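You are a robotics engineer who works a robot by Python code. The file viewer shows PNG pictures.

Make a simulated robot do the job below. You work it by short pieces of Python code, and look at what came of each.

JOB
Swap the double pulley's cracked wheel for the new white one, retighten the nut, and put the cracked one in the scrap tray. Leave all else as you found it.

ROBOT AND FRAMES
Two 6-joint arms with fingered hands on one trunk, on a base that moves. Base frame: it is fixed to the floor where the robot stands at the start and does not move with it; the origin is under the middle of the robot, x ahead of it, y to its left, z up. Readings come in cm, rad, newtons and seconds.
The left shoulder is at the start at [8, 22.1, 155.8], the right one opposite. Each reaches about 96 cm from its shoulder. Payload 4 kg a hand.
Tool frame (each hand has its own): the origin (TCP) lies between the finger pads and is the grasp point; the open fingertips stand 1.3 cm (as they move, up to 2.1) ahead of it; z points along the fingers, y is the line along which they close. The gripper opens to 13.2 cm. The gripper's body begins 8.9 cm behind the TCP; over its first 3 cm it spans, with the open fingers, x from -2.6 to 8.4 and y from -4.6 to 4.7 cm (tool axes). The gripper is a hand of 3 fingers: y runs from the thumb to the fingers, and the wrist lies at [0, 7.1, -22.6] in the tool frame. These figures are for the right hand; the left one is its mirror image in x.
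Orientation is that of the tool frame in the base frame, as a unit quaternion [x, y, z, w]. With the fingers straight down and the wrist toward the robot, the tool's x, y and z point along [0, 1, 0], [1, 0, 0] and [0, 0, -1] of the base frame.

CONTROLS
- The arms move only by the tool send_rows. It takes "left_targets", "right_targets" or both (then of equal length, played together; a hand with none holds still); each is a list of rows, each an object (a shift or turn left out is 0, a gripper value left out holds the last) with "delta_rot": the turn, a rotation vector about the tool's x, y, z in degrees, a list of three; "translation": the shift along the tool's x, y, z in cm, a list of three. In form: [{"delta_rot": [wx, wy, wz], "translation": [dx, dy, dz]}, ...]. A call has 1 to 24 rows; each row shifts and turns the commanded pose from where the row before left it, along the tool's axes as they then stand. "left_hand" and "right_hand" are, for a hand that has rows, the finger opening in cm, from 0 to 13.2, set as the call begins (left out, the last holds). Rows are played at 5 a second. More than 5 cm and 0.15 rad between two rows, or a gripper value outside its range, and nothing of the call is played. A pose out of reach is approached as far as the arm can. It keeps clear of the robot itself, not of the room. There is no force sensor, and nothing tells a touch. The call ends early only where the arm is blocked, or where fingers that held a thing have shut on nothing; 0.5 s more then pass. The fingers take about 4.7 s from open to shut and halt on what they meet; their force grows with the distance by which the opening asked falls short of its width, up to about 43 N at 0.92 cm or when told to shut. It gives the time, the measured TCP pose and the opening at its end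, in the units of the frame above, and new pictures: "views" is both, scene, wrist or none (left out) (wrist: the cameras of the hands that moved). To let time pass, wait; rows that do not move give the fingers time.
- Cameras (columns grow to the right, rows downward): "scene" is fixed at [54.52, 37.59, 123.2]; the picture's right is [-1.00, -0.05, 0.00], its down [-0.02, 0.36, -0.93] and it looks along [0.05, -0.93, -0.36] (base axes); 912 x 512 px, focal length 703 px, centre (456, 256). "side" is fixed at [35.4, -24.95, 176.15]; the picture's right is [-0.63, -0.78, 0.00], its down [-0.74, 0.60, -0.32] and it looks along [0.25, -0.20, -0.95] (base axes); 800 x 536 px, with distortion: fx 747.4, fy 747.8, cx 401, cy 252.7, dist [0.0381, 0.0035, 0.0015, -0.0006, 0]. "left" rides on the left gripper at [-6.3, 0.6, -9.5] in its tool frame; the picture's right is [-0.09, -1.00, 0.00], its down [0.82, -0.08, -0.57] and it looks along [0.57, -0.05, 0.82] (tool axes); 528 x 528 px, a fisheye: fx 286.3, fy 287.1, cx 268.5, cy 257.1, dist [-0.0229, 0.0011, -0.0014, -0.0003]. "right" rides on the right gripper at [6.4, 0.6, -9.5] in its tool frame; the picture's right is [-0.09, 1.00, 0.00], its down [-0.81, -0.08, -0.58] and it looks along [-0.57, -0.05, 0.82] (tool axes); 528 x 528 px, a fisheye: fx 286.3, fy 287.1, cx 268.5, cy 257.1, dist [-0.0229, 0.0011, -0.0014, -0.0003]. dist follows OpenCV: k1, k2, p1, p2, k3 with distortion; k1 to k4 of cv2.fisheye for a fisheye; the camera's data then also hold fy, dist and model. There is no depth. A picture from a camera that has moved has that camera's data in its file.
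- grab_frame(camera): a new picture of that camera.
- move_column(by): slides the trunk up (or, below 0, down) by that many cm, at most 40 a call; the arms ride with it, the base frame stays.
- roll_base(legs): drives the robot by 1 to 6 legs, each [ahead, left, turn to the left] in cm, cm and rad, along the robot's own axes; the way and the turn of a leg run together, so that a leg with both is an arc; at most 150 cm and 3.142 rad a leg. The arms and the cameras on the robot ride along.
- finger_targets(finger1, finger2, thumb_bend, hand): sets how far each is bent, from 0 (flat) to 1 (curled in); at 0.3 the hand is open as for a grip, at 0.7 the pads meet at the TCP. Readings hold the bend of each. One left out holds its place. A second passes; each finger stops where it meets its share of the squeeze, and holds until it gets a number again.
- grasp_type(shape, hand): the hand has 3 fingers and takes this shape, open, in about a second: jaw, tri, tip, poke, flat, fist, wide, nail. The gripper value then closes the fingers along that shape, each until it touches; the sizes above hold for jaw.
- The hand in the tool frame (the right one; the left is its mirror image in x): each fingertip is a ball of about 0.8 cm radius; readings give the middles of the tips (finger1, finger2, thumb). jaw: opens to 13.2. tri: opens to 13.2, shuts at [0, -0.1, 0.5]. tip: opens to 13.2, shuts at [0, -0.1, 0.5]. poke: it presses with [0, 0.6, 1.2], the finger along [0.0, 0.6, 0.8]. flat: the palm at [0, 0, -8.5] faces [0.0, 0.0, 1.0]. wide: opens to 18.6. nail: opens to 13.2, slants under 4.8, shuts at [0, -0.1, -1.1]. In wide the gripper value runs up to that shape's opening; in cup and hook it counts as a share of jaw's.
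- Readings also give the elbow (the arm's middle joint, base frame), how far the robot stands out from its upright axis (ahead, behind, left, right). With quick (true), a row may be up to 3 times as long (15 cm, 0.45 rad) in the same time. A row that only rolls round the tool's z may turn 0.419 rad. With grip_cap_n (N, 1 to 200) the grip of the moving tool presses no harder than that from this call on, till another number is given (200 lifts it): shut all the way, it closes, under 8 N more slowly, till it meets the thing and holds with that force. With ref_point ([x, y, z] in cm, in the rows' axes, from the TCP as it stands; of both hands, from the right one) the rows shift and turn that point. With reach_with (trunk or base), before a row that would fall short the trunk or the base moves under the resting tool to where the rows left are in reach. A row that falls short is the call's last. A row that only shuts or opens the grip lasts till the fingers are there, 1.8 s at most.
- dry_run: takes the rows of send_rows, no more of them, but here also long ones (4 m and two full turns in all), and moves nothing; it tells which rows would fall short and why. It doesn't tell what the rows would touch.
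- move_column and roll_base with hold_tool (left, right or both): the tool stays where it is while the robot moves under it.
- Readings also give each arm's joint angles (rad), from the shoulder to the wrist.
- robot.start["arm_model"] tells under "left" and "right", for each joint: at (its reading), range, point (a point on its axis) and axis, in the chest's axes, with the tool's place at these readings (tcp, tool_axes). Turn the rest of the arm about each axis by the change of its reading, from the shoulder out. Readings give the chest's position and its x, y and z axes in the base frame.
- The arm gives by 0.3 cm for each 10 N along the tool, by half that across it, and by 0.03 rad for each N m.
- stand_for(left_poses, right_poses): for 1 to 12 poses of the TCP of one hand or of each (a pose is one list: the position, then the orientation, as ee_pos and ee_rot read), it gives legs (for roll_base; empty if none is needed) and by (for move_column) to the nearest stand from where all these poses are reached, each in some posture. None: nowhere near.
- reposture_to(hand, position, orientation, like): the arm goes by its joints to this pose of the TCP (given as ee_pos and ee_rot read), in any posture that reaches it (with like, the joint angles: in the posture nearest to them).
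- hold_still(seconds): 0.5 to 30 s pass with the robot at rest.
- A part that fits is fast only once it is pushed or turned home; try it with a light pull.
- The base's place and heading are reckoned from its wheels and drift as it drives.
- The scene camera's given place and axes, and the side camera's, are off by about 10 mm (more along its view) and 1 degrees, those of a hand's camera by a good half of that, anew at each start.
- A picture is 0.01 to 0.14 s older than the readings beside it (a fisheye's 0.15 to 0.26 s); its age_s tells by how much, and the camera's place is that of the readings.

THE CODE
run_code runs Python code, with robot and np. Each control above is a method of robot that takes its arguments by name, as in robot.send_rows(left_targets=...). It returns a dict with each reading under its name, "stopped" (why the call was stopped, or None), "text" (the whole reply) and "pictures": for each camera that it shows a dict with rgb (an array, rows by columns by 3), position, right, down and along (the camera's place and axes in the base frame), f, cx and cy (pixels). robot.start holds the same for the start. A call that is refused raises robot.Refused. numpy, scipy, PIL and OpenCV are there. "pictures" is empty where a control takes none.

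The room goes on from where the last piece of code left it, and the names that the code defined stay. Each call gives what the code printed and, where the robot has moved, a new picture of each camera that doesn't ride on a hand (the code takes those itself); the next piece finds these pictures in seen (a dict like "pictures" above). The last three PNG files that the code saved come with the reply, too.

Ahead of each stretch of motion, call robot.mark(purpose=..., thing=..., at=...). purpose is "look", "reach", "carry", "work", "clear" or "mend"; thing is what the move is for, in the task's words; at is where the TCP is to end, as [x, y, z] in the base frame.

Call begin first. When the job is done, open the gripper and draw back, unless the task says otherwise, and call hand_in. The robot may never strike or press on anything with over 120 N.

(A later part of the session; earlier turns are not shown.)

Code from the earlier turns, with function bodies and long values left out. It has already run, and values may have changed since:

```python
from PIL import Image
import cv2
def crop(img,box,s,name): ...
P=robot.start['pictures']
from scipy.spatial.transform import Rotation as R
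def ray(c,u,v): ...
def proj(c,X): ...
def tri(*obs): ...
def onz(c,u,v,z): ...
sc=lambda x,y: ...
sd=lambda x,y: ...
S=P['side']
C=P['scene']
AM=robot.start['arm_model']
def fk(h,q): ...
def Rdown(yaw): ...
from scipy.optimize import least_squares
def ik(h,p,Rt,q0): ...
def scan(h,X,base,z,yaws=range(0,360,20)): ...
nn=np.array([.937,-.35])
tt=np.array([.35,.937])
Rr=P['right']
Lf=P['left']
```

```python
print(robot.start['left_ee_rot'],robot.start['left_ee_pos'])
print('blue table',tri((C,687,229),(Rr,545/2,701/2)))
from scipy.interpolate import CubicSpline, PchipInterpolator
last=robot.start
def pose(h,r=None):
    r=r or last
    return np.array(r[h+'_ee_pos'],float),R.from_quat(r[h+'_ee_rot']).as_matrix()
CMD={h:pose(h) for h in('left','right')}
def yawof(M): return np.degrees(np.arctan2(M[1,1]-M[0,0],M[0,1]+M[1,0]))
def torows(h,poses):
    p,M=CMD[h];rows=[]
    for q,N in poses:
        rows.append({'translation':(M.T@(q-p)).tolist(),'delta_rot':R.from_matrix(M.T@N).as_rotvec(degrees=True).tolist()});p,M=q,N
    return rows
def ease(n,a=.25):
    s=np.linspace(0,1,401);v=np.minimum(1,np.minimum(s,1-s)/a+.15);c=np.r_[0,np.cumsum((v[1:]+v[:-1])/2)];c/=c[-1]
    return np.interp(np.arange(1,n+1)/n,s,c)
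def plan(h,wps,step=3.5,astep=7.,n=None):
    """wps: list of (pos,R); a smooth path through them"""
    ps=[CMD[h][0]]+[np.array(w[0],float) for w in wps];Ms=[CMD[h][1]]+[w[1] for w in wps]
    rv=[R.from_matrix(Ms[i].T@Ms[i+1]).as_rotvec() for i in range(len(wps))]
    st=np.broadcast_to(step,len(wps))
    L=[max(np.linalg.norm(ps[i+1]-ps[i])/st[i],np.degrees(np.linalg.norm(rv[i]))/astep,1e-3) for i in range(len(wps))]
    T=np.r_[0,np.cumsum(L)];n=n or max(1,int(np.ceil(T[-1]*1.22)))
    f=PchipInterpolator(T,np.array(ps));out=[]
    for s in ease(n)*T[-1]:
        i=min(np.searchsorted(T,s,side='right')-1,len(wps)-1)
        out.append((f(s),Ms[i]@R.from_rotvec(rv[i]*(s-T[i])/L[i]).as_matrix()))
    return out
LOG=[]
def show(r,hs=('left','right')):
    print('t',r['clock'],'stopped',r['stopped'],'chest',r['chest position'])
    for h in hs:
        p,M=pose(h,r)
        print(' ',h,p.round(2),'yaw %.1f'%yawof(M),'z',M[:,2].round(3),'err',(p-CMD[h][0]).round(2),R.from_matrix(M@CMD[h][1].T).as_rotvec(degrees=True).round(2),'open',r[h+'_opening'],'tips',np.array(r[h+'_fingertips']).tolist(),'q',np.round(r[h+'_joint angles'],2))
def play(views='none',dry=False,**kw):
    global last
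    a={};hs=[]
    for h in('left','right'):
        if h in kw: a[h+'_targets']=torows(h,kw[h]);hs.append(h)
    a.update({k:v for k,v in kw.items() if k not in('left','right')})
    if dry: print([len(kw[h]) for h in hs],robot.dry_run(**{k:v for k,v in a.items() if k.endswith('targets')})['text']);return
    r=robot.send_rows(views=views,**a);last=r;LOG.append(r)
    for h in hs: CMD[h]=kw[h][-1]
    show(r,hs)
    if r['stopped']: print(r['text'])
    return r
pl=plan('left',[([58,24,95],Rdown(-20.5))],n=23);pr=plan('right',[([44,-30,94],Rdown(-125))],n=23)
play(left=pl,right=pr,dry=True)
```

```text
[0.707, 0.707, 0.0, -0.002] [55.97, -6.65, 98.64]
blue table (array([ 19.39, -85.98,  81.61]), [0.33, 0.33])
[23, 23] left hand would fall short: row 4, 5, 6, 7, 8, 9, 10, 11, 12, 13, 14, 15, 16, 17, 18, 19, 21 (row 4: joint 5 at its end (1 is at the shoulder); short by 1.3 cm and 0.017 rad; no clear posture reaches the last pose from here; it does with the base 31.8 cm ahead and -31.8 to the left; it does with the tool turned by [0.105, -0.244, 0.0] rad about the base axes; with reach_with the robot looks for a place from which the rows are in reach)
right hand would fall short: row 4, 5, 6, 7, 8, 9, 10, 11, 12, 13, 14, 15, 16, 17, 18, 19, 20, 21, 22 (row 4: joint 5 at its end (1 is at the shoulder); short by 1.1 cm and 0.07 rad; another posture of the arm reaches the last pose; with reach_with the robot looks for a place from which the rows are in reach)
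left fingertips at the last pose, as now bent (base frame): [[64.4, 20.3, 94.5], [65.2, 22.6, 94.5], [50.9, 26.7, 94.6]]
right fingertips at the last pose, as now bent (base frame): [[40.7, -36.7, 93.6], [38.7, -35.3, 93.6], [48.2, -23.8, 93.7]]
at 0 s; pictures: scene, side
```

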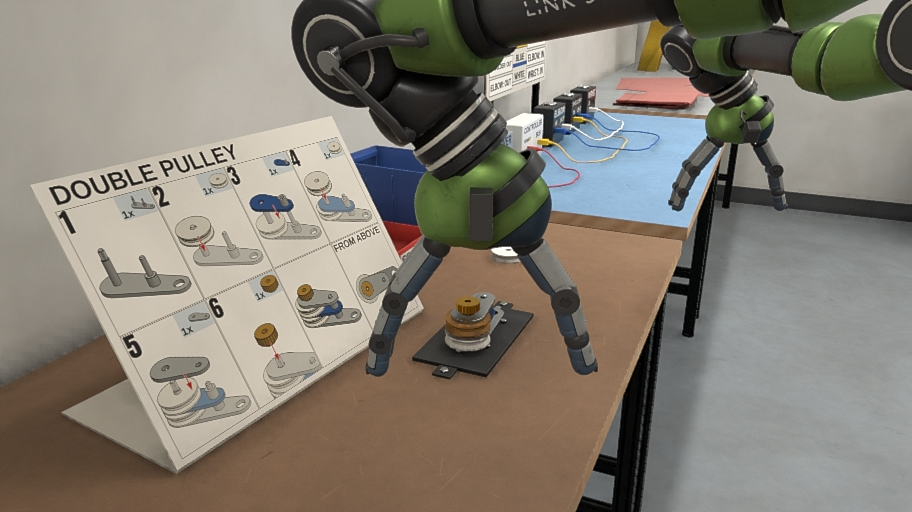

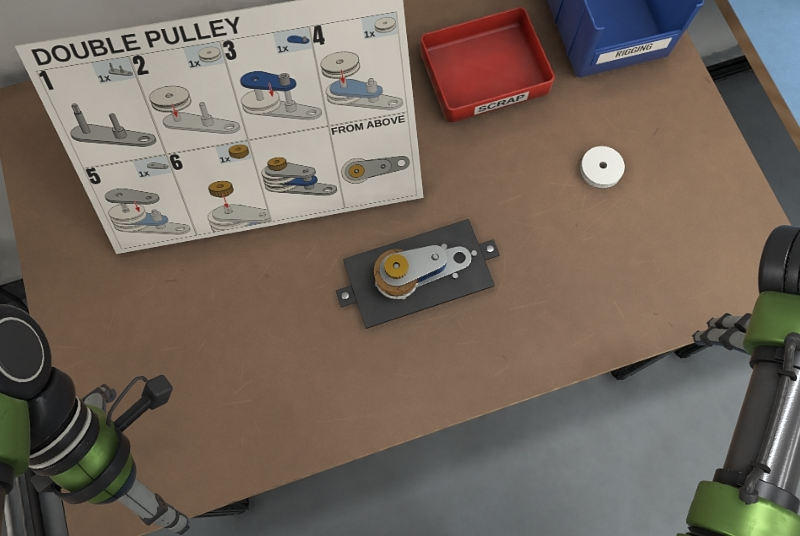

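```python
def chest(r=None):
    r=r or last
    return np.array(r['chest position'],float),np.array(r['chest axes'],float).T
def check(h,poses,dz=0):
    c,A=chest();c=c+[0,0,dz];q=np.array(last[h+'_joint angles']);out=[]
    for p,M in poses:
        q,e=ik(h,A.T@(p-c),A.T@M,q);out.append(np.r_[q,e])
    out=np.array(out);print(h,'n',len(poses),'max err %.3f'%out[:,7].max(),'elbow min %.2f'%out[:,3].min(),'j5 max %.2f'%abs(out[:,5]).max(),'j6',out[:,6].min().round(2),out[:,6].max().round(2),'end',out[-1,:7].round(2))
    return out
def jplan(h,p,M,n,q0=None):
    c,A=chest();qa=np.array(last[h+'_joint angles']);p=np.array(p,float)
    qa,e0=ik(h,A.T@(CMD[h][0]-c),A.T@CMD[h][1],qa)
    qb,e=ik(h,A.T@(p-c),A.T@M,qa if q0 is None else q0);print(h,qb.round(2),round(e0,4),round(e,4))
    out=[]
    for s in ease(n):
        a,b,_=fk(h,qa+(qb-qa)*s);out.append((A@a+c,R.from_matrix(A@b).as_matrix()))
    out[-1]=(p,M)
    return out
def tilt(M,deg,dirdeg):
    """lean the fingers toward heading dirdeg"""
    d=np.radians(dirdeg);ax=np.array([np.sin(d),-np.cos(d),0])
    return R.from_rotvec(ax*np.radians(deg)).as_matrix()@M
pl=jplan('left',[58.5,24,93],Rdown(-20.5),22);pr=jplan('right',[46,-28,93],Rdown(-125),22,q0=[.3,.1,0,1.4,.6,-1.4,2.])
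for a,b in zip(pl[::2],pr[::2]): print(a[0].round(1),b[0].round(1),b[1][:,2].round(2))
print(max(np.linalg.norm(r['delta_rot']) for r in torows('right',pr)))
pr2=plan('right',[([33,-50,92],Rdown(-62)),([46,-28,92],Rdown(-125))],n=23);check('right',pr2);
```

```text
left [-0.01  0.63  0.    0.69 -0.24 -1.98 -0.37] 0.0 0.0
right [ 0.33 -0.05  0.    1.66  0.68 -1.42  1.81] 0.0 0.0
[56.2 -6.3 98.5] [ 22.2 -62.5  93.9] [ 0.02 -0.02 -1.  ]
[56.9 -4.6 98.1] [ 25.4 -62.6  93.4] [ 0.09 -0.11 -0.99]
[58.1 -1.7 97.4] [ 30.5 -62.3  93.1] [ 0.2  -0.25 -0.95]
[59.1  1.7 96.7] [ 35.6 -60.9  93.2] [ 0.29 -0.37 -0.88]
[59.9  5.1 96. ] [ 39.7 -58.7  93.4] [ 0.32 -0.46 -0.83]
[60.3  8.6 95.3] [ 42.8 -55.4  93.5] [ 0.31 -0.51 -0.8 ]
[60.4 12.1 94.7] [ 44.8 -51.2  93.3] [ 0.27 -0.51 -0.82]
[60.2 15.5 94.2] [ 46.  -45.8  92.8] [ 0.2  -0.45 -0.87]
[59.8 18.9 93.7] [ 46.5 -39.4  92.5] [ 0.13 -0.32 -0.94]
[59.1 21.9 93.3] [ 46.4 -33.   92.5] [ 0.05 -0.15 -0.99]
[58.6 23.6 93. ] [ 46.1 -29.   92.9] [ 0.01 -0.03 -1.  ]
8.800818880866288
right n 23 max err 0.237 elbow min 1.33 j5 max 2.01 j6 -1.18 1.79 end [ 0.33 -0.05  0.    1.63  0.68 -1.4   1.79]
at 0 s; pictures: none, as the robot has not moved
```

```python
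pl=jplan('left',[59,24,93],Rdown(-20.5),24);pr=jplan('right',[46,-28,93],Rdown(-125),24,q0=[.3,.1,0,1.4,.6,-1.4,2.])
d=robot.dry_run(left_targets=torows('left',pl),right_targets=torows('right',pr));print(d['text'])
if 'fall short' not in d['text']:
    robot.mark(purpose='reach',thing='nut of the double pulley',at=[46,-28,93])
    r1=play(left=pl,right=pr,left_hand=6.5,right_hand=5.2,views='both')
    print(r1['pictures'].keys())
    crop(r1['pictures']['right']['rgb'],(0,0,528,528),2,'a.png')
```

```text
left [-0.01  0.65  0.    0.64 -0.24 -1.95 -0.36] 0.0 0.0
right [ 0.33 -0.05  0.    1.66  0.68 -1.42  1.81] 0.0 0.0
every row is in reach
left fingertips at the last pose, as now bent (base frame): [[65.4, 20.3, 92.6], [66.3, 22.6, 92.6], [51.9, 26.6, 92.6]]
right fingertips at the last pose, as now bent (base frame): [[42.6, -34.7, 92.6], [40.7, -33.3, 92.6], [50.2, -21.8, 92.7]]
t 6.2 stopped None chest [0.28, -0.1, 155.81]
  left [58.86 24.01 93.02] yaw -20.4 z [-0.001 -0.006 -1.   ] err [-0.14  0.01  0.02] [-0.32  0.06  0.14] open 6.45 tips [[-1.24, 4.03, 0.61], [1.18, 4.06, 0.61], [-0.04, -4.09, 0.46]] q [-0.01  0.62  0.    0.71 -0.24 -1.99 -0.38]
  right [ 45.99 -28.01  93.03] yaw -125.0 z [ 0. -0. -1.] err [-0.01 -0.01  0.03] [ 0.    0.   -0.02] open 5.2 tips [[1.23, 3.29, 0.53], [-1.22, 3.3, 0.49], [0.03, -3.45, 0.41]] q [ 0.34 -0.07  0.    1.68  0.68 -1.42  1.81]
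dict_keys(['scene', 'right', 'left'])
at 6 s; pictures: scene, side, a.png
```

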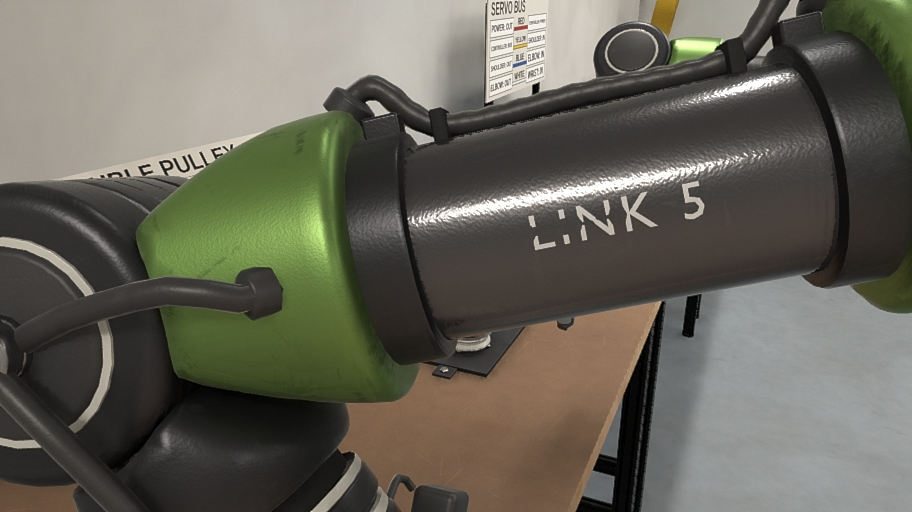

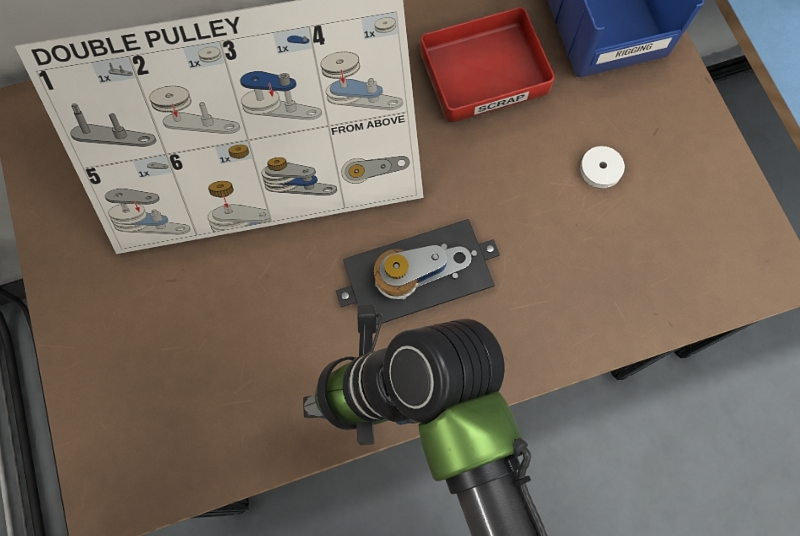

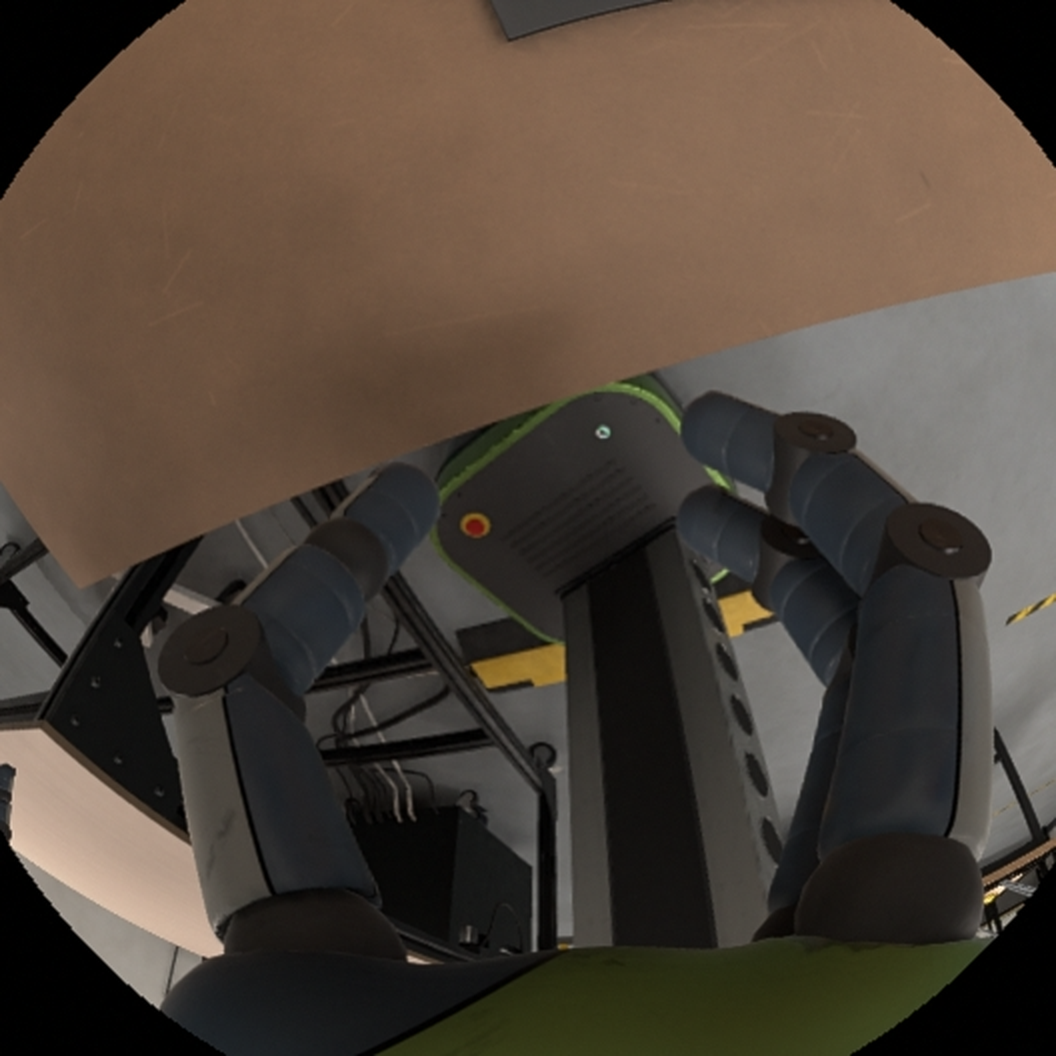

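```python
robot.mark(purpose='reach',thing='nut of the double pulley',at=[56.6,-69.5,93])
r=robot.roll_base(legs=[[10.65,-41.5,0]]);last=r;print(r['text'])
CMD={h:pose(h) for h in('left','right')}
V={}
def snap(name,h):
    g=robot.grab_frame(camera=h);c=g['pictures'][h]
    if h in('left','right'):
        c['p'],c['M']=pose(h,g);c['tips']=np.array(g[h+'_fingertips']);c['hand']=h
    V[name]=c;return c
c=snap('R1','right');crop(c['rgb'],(0,0,528,528),2,'a.png')
c=snap('L1','left');crop(c['rgb'],(0,0,528,528),2,'b.png')
```

```text
clock: 9.5
left_ee_pos: [69.66, -18.13, 93.05]
left_ee_rot: [0.822, 0.569, -0.002, 0.002]
left_opening: 6.45
left_shape: jaw
left_bend: [0.5, 0.5, 0.51]
left_fingertips: [[-1.24, 4.03, 0.61], [1.18, 4.06, 0.61], [-0.04, -4.09, 0.46]]
left_joint angles: [-0.007, 0.623, 0.0, 0.707, -0.237, -1.984, -0.375]
left_elbow: [43.72, -19.7, 127.73]
right_ee_pos: [56.43, -69.95, 93.08]
right_ee_rot: [0.953, -0.303, 0.0, 0.0]
right_opening: 5.2
right_shape: jaw
right_bend: [0.55, 0.55, 0.54]
right_fingertips: [[1.23, 3.29, 0.53], [-1.22, 3.3, 0.49], [0.03, -3.45, 0.41]]
right_joint angles: [0.335, -0.068, 0.0, 1.681, 0.675, -1.424, 1.812]
right_elbow: [19.8, -64.55, 118.2]
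trunk travel left (down, up): [-81.1, 2.9]
robot x, y, heading: [10.37, -41.73, -0.003]
stands out: [71.3, 29.0, 29.1, 40.4]
chest position: [11.19, -41.94, 155.85]
chest axes: [[1.0, -0.0041, -0.0029], [0.0041, 1.0, 0.0013], [0.0029, -0.0013, 1.0]]
Traceback (most recent call last):
  File "code9", line 11, in <module>
    c=snap('R1','right');crop(c['rgb'],(0,0,528,528),2,'a.png')
  File "code9", line 9, in snap
    c['p'],c['M']=pose(h,g);c['tips']=np.array(g[h+'_fingertips']);c['hand']=h
                  ~~~~^^^^^
  File "code6", line 8, in pose
    return np.array(r[h+'_ee_pos'],float),R.from_quat(r[h+'_ee_rot']).as_matrix()
                    ~^^^^^^^^^^^^^
KeyError: 'right_ee_pos'
at 9 s; pictures: scene, side
```

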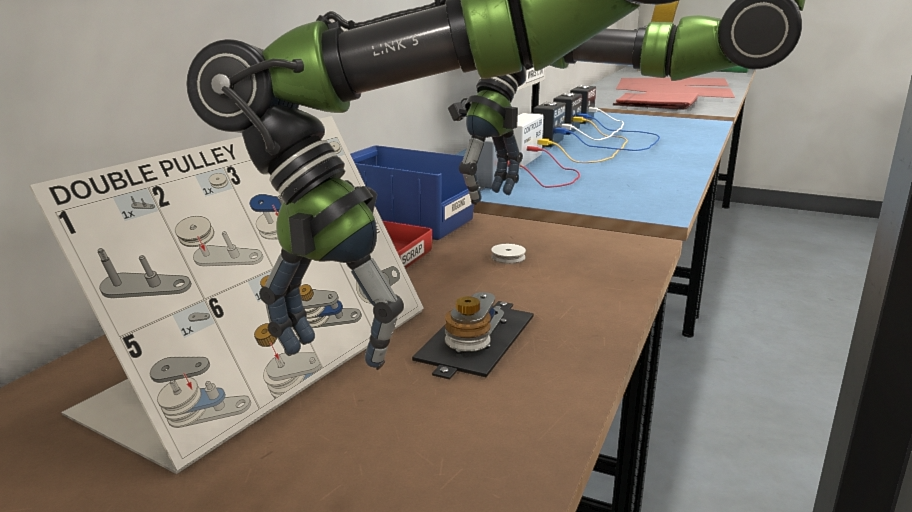

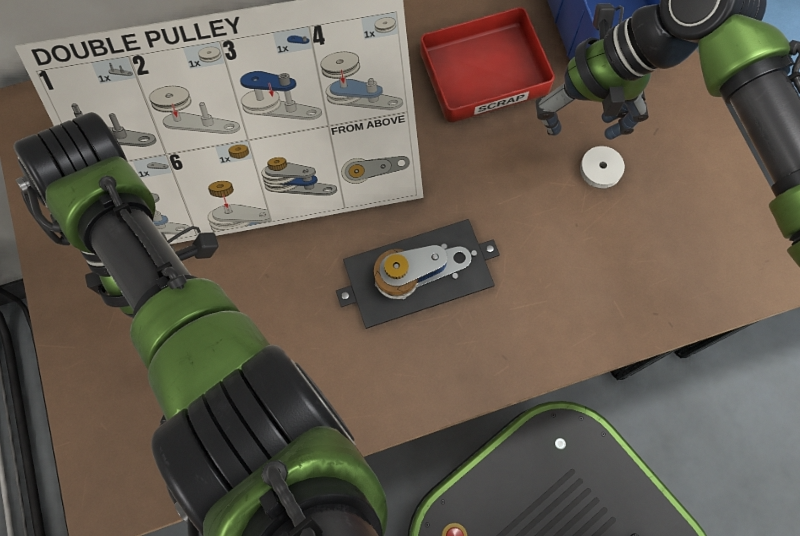

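```python
g=robot.grab_frame(camera='right');print(g.keys(),g['text'])
def snap(name,h,n=3):
    cs=[robot.grab_frame(camera=h)['pictures'][h] for i in range(n)];c=cs[-1]
    c['rgb']=np.mean([k['rgb'] for k in cs],0).round().astype(np.uint8)
    if h in('left','right'):
        c['p'],c['M']=pose(h);c['tips']=np.array(last[h+'_fingertips']);c['hand']=h
    c['r']=last
    V[name]=c;return c
c=snap('R1','right');crop(c['rgb'],(0,0,528,528),2,'a.png')
print(c['M'].T@(c['position']-c['p']),c['M'].T@c['right'],c['M'].T@c['down'],c['M'].T@c['along'])
c=snap('L1','left');crop(c['rgb'],(0,0,528,528),2,'b.png')
print(c['M'].T@(c['position']-c['p']),c['M'].T@c['right'],c['M'].T@c['down'],c['M'].T@c['along'])
c=snap('C1','scene',8);snap('S1','side',8)
crop(c['rgb'],(420,235,540,365),8,'c.png')
```

```text
dict_keys(['stopped', 'text', 'taken', 'pictures']) taken
[ 6.46225538  0.51201114 -9.68      ] [-0.09427756  0.99554218 -0.0004    ] [-0.81180794 -0.0771385  -0.5788    ] [-0.57625291 -0.05427531  0.8155    ]
[-6.24028967  0.65994485 -9.50474395] [-0.09066605 -0.99585398 -0.00040362] [ 0.81518214 -0.07395635 -0.57432223] [ 0.57193874 -0.05241668  0.81857602]
at 9 s; pictures: a.png, b.png, c.png
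```

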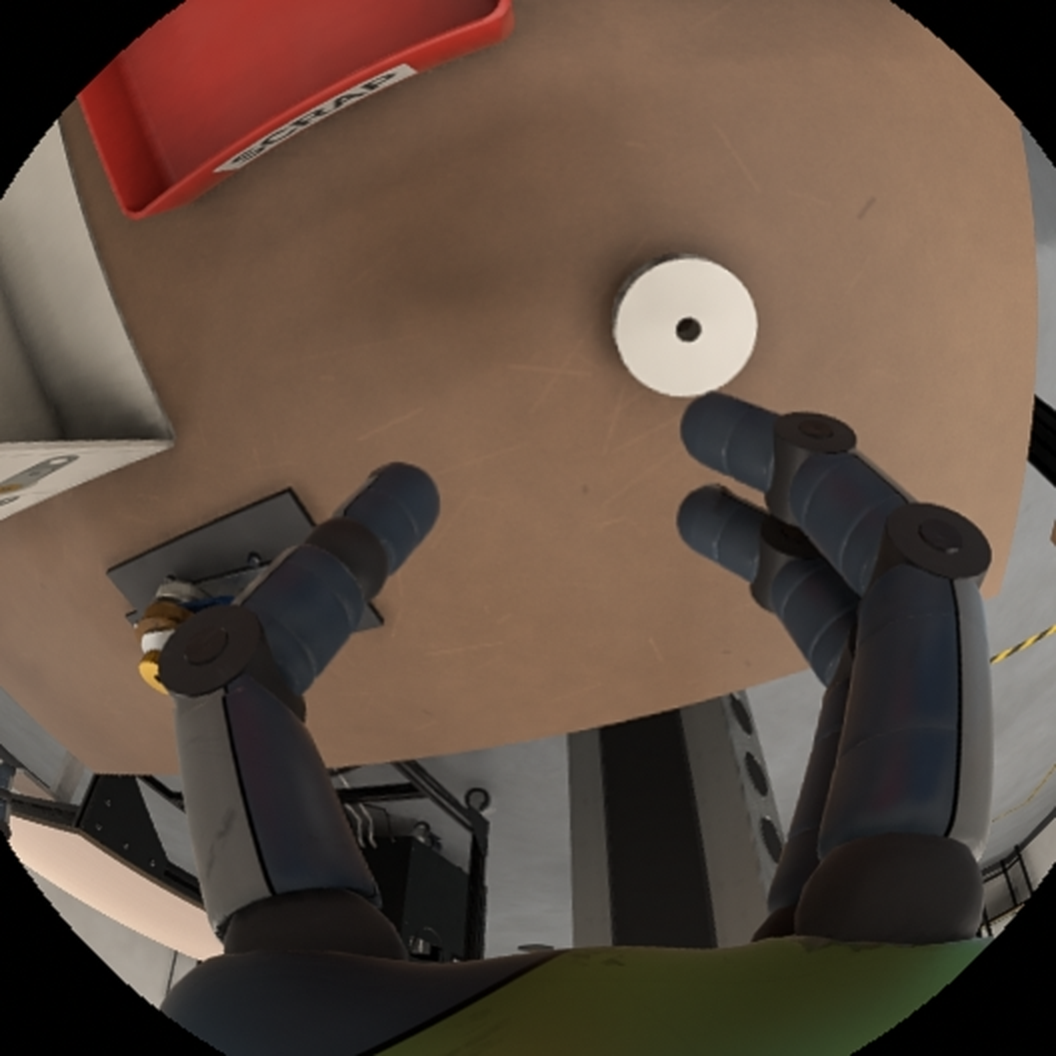

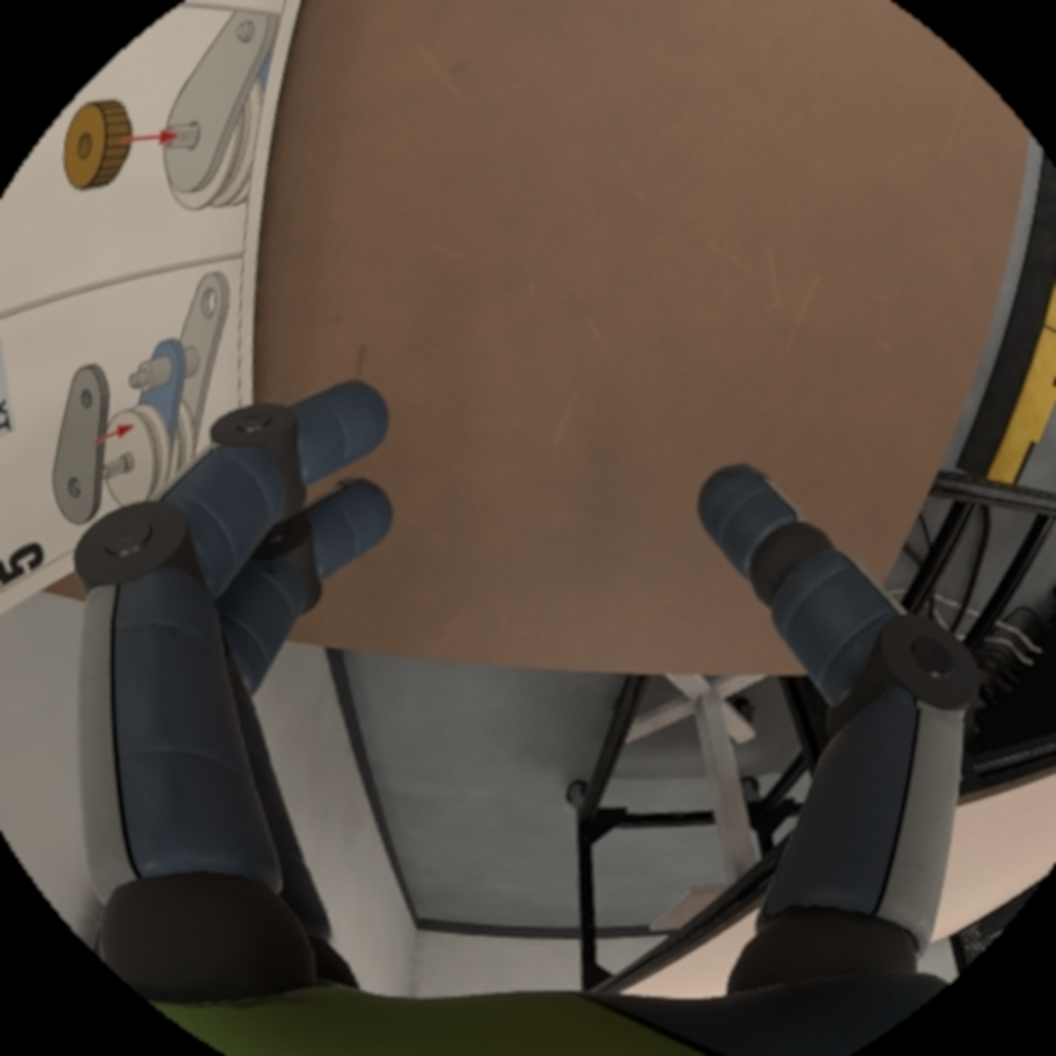

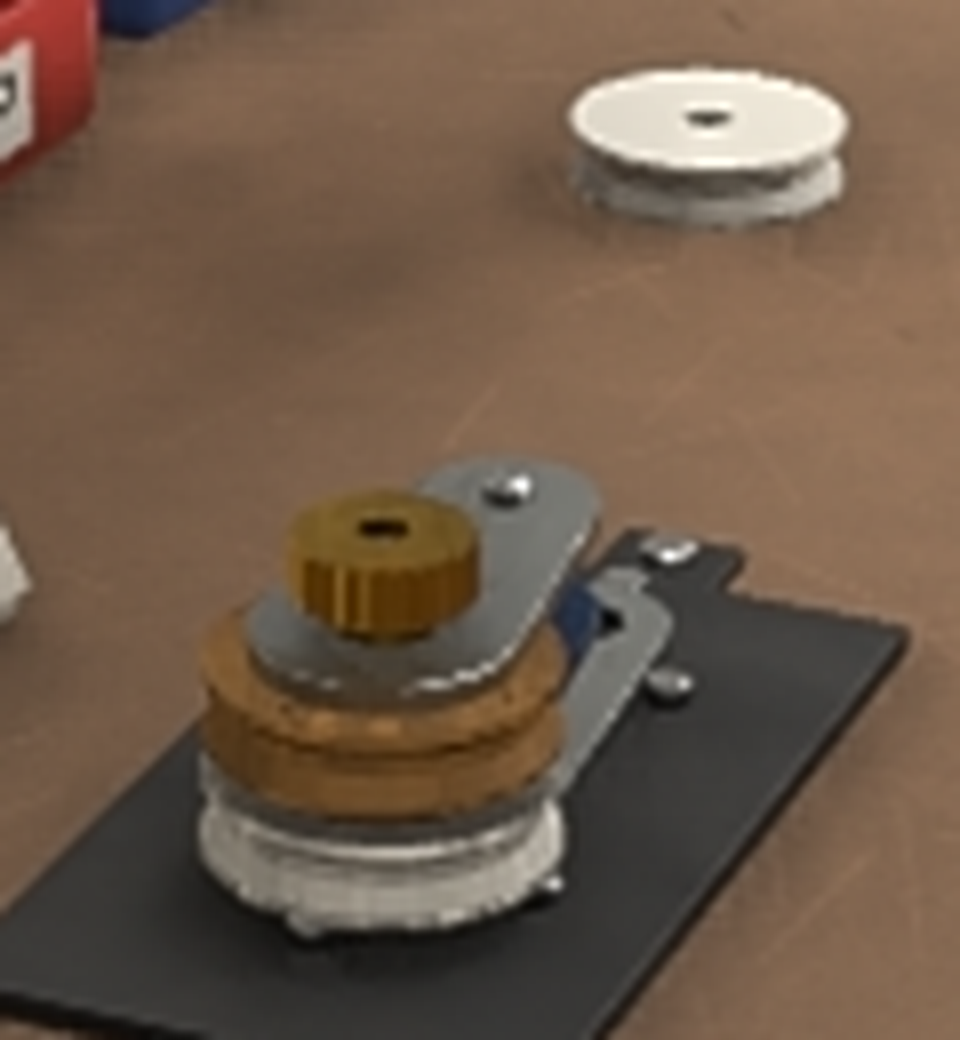

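```python
def overlay(c,box,s,name,pts=(),curves=(),gain=1.):
    im=Image.fromarray(np.clip(255*(c['rgb']/255.)**(1/gain),0,255).astype(np.uint8)).crop(box);im=np.array(im.resize((int(im.width*s),int(im.height*s)),Image.BICUBIC))
    T=lambda X:(proj(c,X)+.5-box[:2])*s-.5
    for cv_ in curves:
        for u in T(cv_): cv2.circle(im,(int(round(u[0])),int(round(u[1]))),1,(0,255,0),-1)
    for X in pts:
        u=T(X)[0];cv2.drawMarker(im,(int(round(u[0])),int(round(u[1]))),(255,0,255),cv2.MARKER_CROSS,14,1)
    if name: Image.fromarray(im).save(name)
    return im
def ball(c,X,r=.8,n=30):
    d=X-c['position'];L=np.linalg.norm(d);d=d/L;a=np.cross(d,[.1,.2,1]);a/=np.linalg.norm(a);b=np.cross(d,a);t=np.linspace(0,2*np.pi,n,endpoint=False)[:,None]
    return X+r/np.sqrt(1-(r/L)**2)*(a*np.cos(t)+b*np.sin(t))
def circ(X,r,n=48):
    t=np.linspace(0,2*np.pi,n,endpoint=False);return np.array(X)+r*np.stack([np.cos(t),np.sin(t),0*t],1)
def tipsW(h,r=None):
    r=r or last;p,M=pose(h,r);return np.array(r[h+'_fingertips'])@M.T+p
c=V['R1'];overlay(c,(160,170,420,310),4,'a.png',curves=[ball(c,t) for t in tipsW('right')],gain=1.5)
c=V['C1'];i1=overlay(c,(450,150,540,215),8,None,curves=[ball(c,t) for t in tipsW('right')],gain=1.5)
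c=V['S1'];i2=overlay(c,(525,85,645,150),8,None,curves=[ball(c,t) for t in tipsW('right')],gain=1.5)
Image.fromarray(np.hstack([i1,i2])).save('b.png')
c=V['C1'];overlay(c,(265,290,415,385),7,'c.png',curves=[ball(c,t) for t in tipsW('left')],gain=1.5)
w=[(V['C1'],420+708/8-.5,235+117/8-.5),(S,560+43.2-.5,125+40.1-.5),(V['R1'],688/2-.5,329/2-.5)]
print(tri(*w),tri(w[0],w[1]),tri(w[0],w[2]))
```

```text
(array([ 52.28, -74.63,  81.02]), [0.47, 0.18, 0.4]) (array([ 52.09, -74.63,  81.17]), [0.29, 0.29]) (array([ 52.21, -74.56,  80.94]), [0.42, 0.42])
at 9 s; pictures: a.png, b.png, c.png
```

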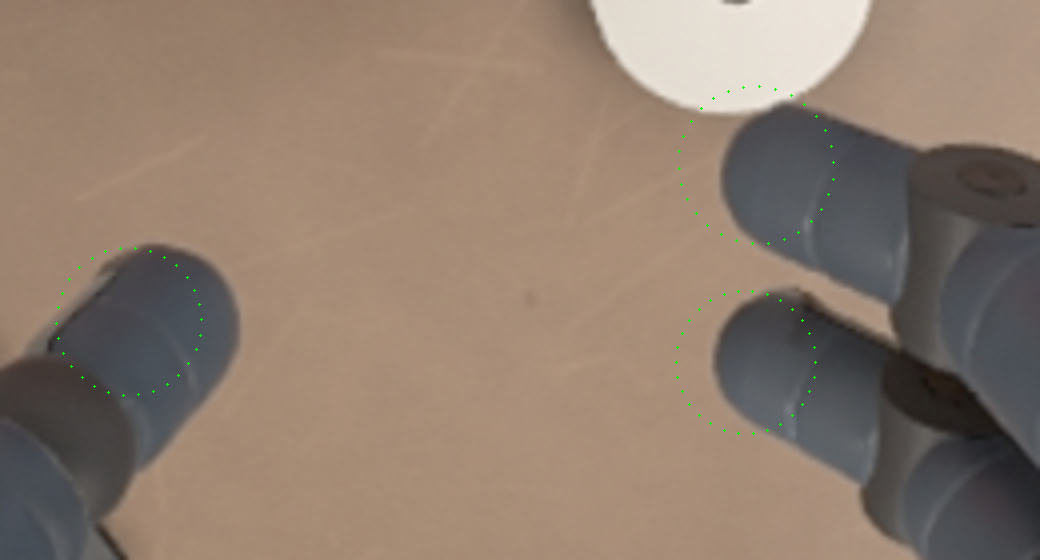

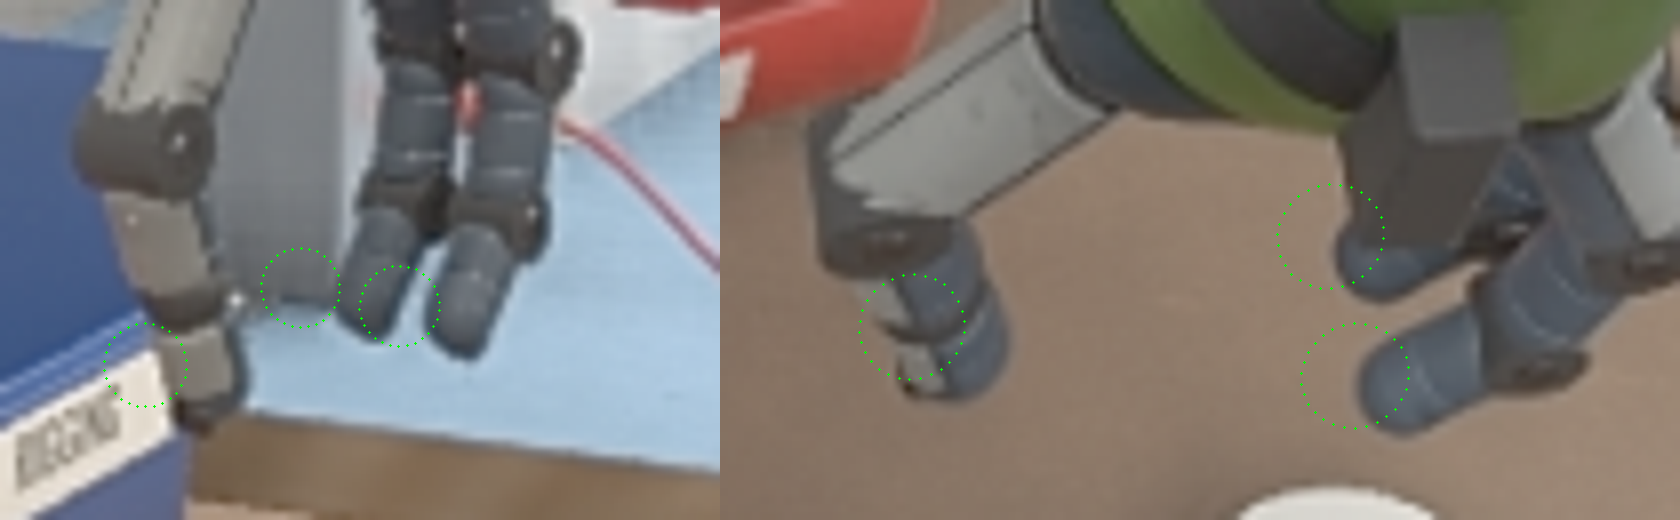

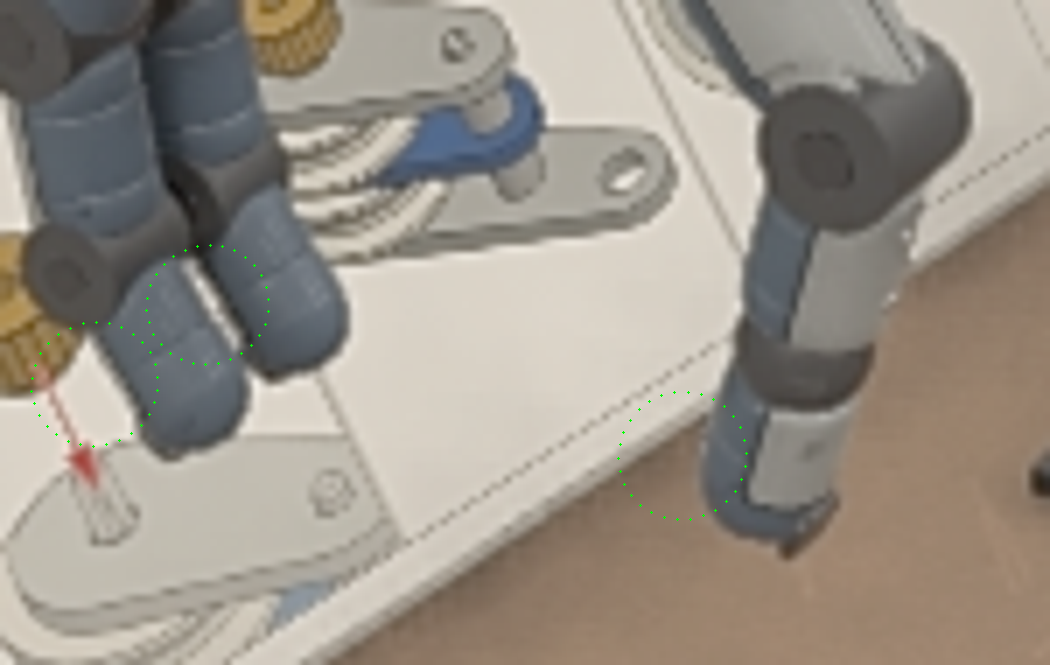

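```python
robot.mark(purpose='reach',thing='nut',at=[58.8,-42,91.5])
pr=plan('right',[([58.8,-42,91.5],Rdown(-125))]);check('right',pr)
r=play(right=pr)
c=snap('R2','right');crop(c['rgb'],(0,0,528,528),2,'a.png');snap('C2','scene',5);snap('S2','side',5)
print(c['M'].T@(c['position']-c['p']),c['M'].T@c['right'],c['M'].T@c['down'],c['M'].T@c['along'])
show(r,['left'])
crop(c['rgb'],(130,60,480,310),4,'b.png')
```

```text
right n 10 max err 0.000 elbow min 1.51 j5 max 1.40 j6 1.83 2.47 end [-0.42  0.04  0.    1.51  0.41 -0.97  2.47]
t 11.9 stopped None chest [11.04, -41.64, 155.77]
  right [ 58.88 -41.95  91.66] yaw -125.4 z [-0.001 -0.002 -1.   ] err [0.08 0.05 0.16] [-0.11  0.03 -0.38] open 5.2 tips [[1.23, 3.29, 0.53], [-1.22, 3.3, 0.49], [0.03, -3.45, 0.41]] q [-0.43  0.04  0.    1.52  0.4  -0.97  2.48]
[ 6.25981406  0.48227893 -9.45529666] [-0.09279687  0.9956552  -0.00225986] [-0.81475963 -0.07704022 -0.57464296] [-0.57231612 -0.05145777  0.81835587]
t 11.9 stopped None chest [11.04, -41.64, 155.77]
  left [ 69.64 -17.85  93.07] yaw -20.6 z [-0.002 -0.008 -1.   ] err [-0.02  0.28  0.02] [-0.16  0.03  0.  ] open 6.45 tips [[-1.24, 4.03, 0.61], [1.18, 4.06, 0.61], [-0.04, -4.09, 0.46]] q [-0.    0.62  0.    0.71 -0.24 -1.99 -0.38]
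at 12 s; pictures: scene, side, a.png, b.png
```

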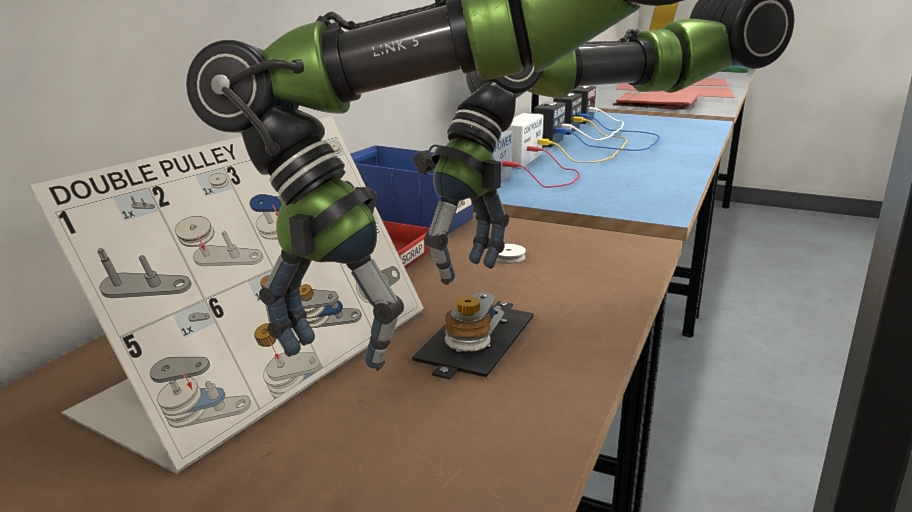

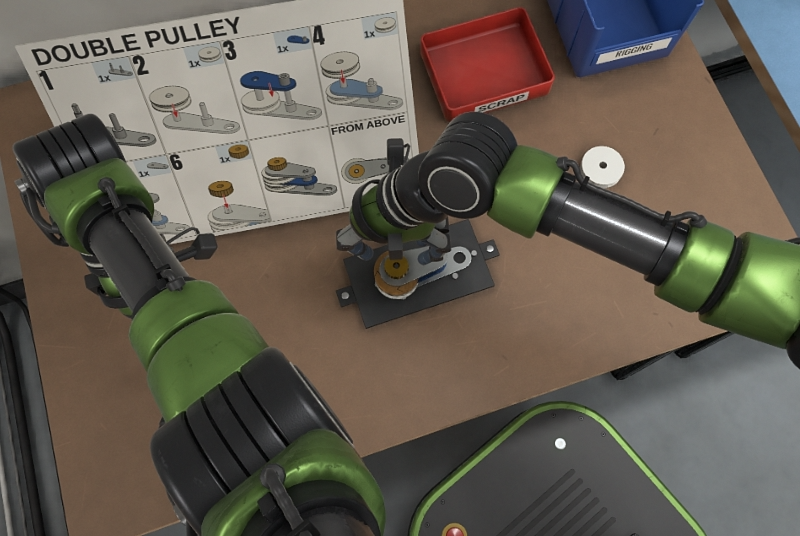

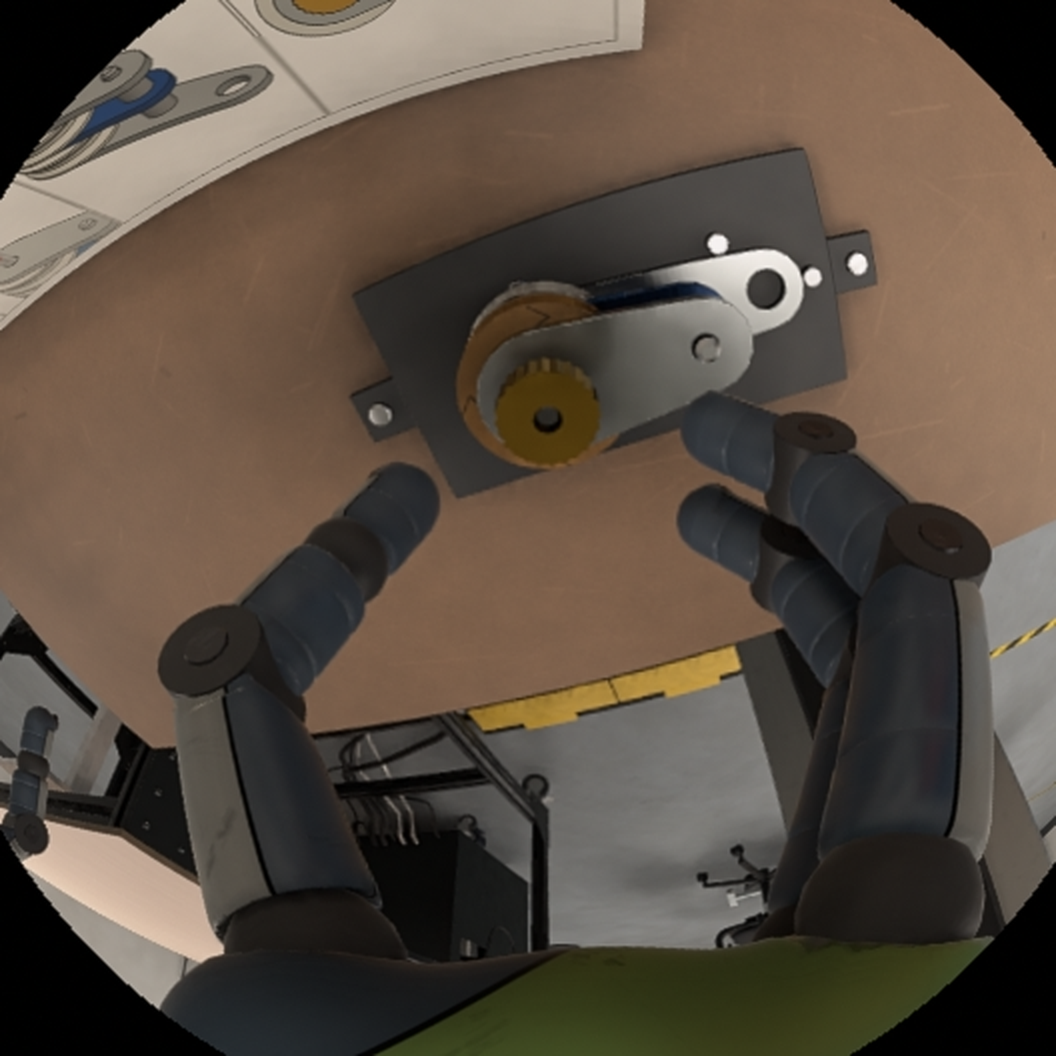

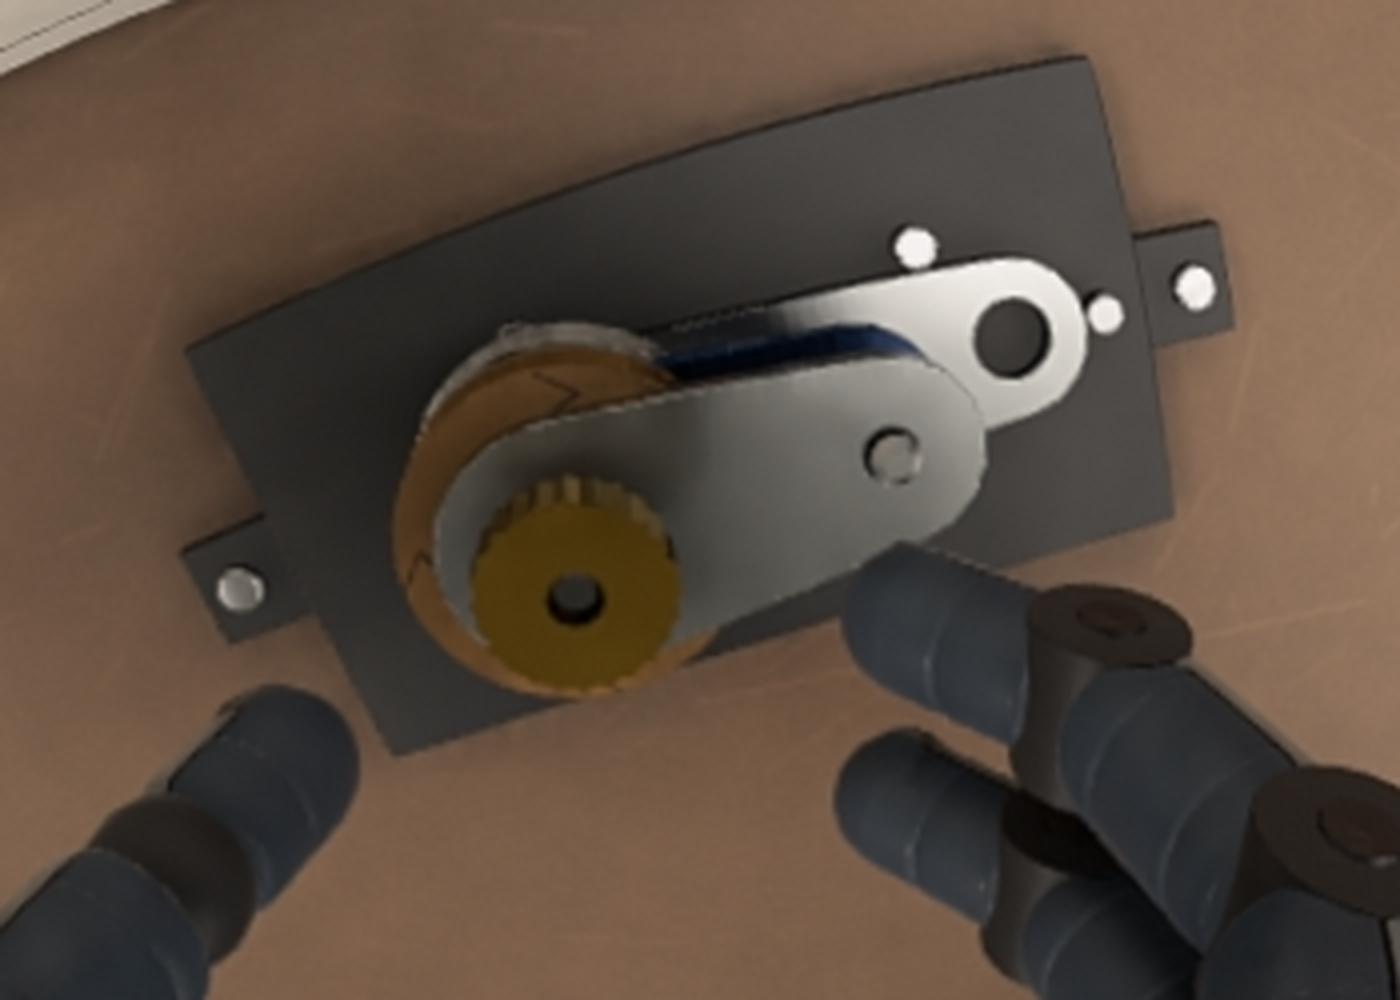

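```python
def grid(ims,cols,name):
    h=max(i.shape[0] for i in ims);w=max(i.shape[1] for i in ims);rows=-(-len(ims)//cols)
    G=np.zeros((h*rows,w*cols,3),np.uint8)
    for k,i in enumerate(ims): G[k//cols*h:k//cols*h+i.shape[0],k%cols*w:k%cols*w+i.shape[1]]=i
    Image.fromarray(G).save(name)
def spot(c,u,v,half=25,s=6,rad=None,gain=1.6):
    Mx=np.array([[s,0,half*s-u*s],[0,s,half*s-v*s]],float)
    im=cv2.warpAffine(np.clip(255*(c['rgb']/255.)**(1/gain),0,255).astype(np.uint8),Mx,(int(2*half*s),int(2*half*s)),flags=cv2.INTER_CUBIC)
    m=int(half*s);cv2.drawMarker(im,(m,m),(255,0,255),cv2.MARKER_CROSS,12,1)
    if rad is not None:
        for p in rad: cv2.circle(im,(int(round(m+p[0]*s)),int(round(m+p[1]*s))),1,(0,255,0),-1)
    return im
for nm,h in(('R0','right'),('L0','left')):
    c=P[h];c['p'],c['M']=pose(h,robot.start);c['tips']=np.array(robot.start[h+'_fingertips']);c['hand']=h;c['r']=robot.start;V[nm]=c
TIP={('R2','right'):[(359,214.8),(355.3,259.3),(201.3,249)],('R0','right'):[(440,210),(431.5,254.5),(126,257)],
('L1','left'):[(175,208),(178.5,256.5),(367,250.5)],('L0','left'):[(103.5,205.5),(112,252),(430,257)],
('C1','right'):[(496.5,186),(507.7,188.6),(475,197)],('S1','right'):[(608,115.5),(610.5,132.3),(554,128.3)],('C1','left'):[(305.5,335),(291,345.5),(374.3,357.5)]}
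for k in(('C2','right'),('S2','right')):
    k1=(k[0][0]+'1','right');TIP[k]=(proj(V[k[0]],tipsW('right'))+np.array(TIP[k1])-proj(V[k1[0]],tipsW('right',V[k1[0]]['r']))).round(1).tolist()
print(TIP)
def showtips(keys,name):
    ims=[]
    for k in keys:
        c=V[k[0]]
        for t,uv in zip(tipsW(k[1],c['r']),TIP[k]):
            big=k[0][0] in 'RL'
            ims.append(spot(c,*uv,half=25 if big else 12.5,s=5 if big else 10,rad=proj(c,ball(c,t))-proj(c,t)))
    grid(ims,6,name)
showtips(list(TIP),'a.png')
```

```text
{('R2', 'right'): [(359, 214.8), (355.3, 259.3), (201.3, 249)], ('R0', 'right'): [(440, 210), (431.5, 254.5), (126, 257)], ('L1', 'left'): [(175, 208), (178.5, 256.5), (367, 250.5)], ('L0', 'left'): [(103.5, 205.5), (112, 252), (430, 257)], ('C1', 'right'): [(496.5, 186), (507.7, 188.6), (475, 197)], ('S1', 'right'): [(608, 115.5), (610.5, 132.3), (554, 128.3)], ('C1', 'left'): [(305.5, 335), (291, 345.5), (374.3, 357.5)], ('C2', 'right'): [[474.0, 255.7], [488.4, 260.2], [444.9, 274.5]], ('S2', 'right'): [[422.2, 237.3], [423.1, 255.9], [365.1, 251.2]]}
at 12 s; pictures: a.png
```

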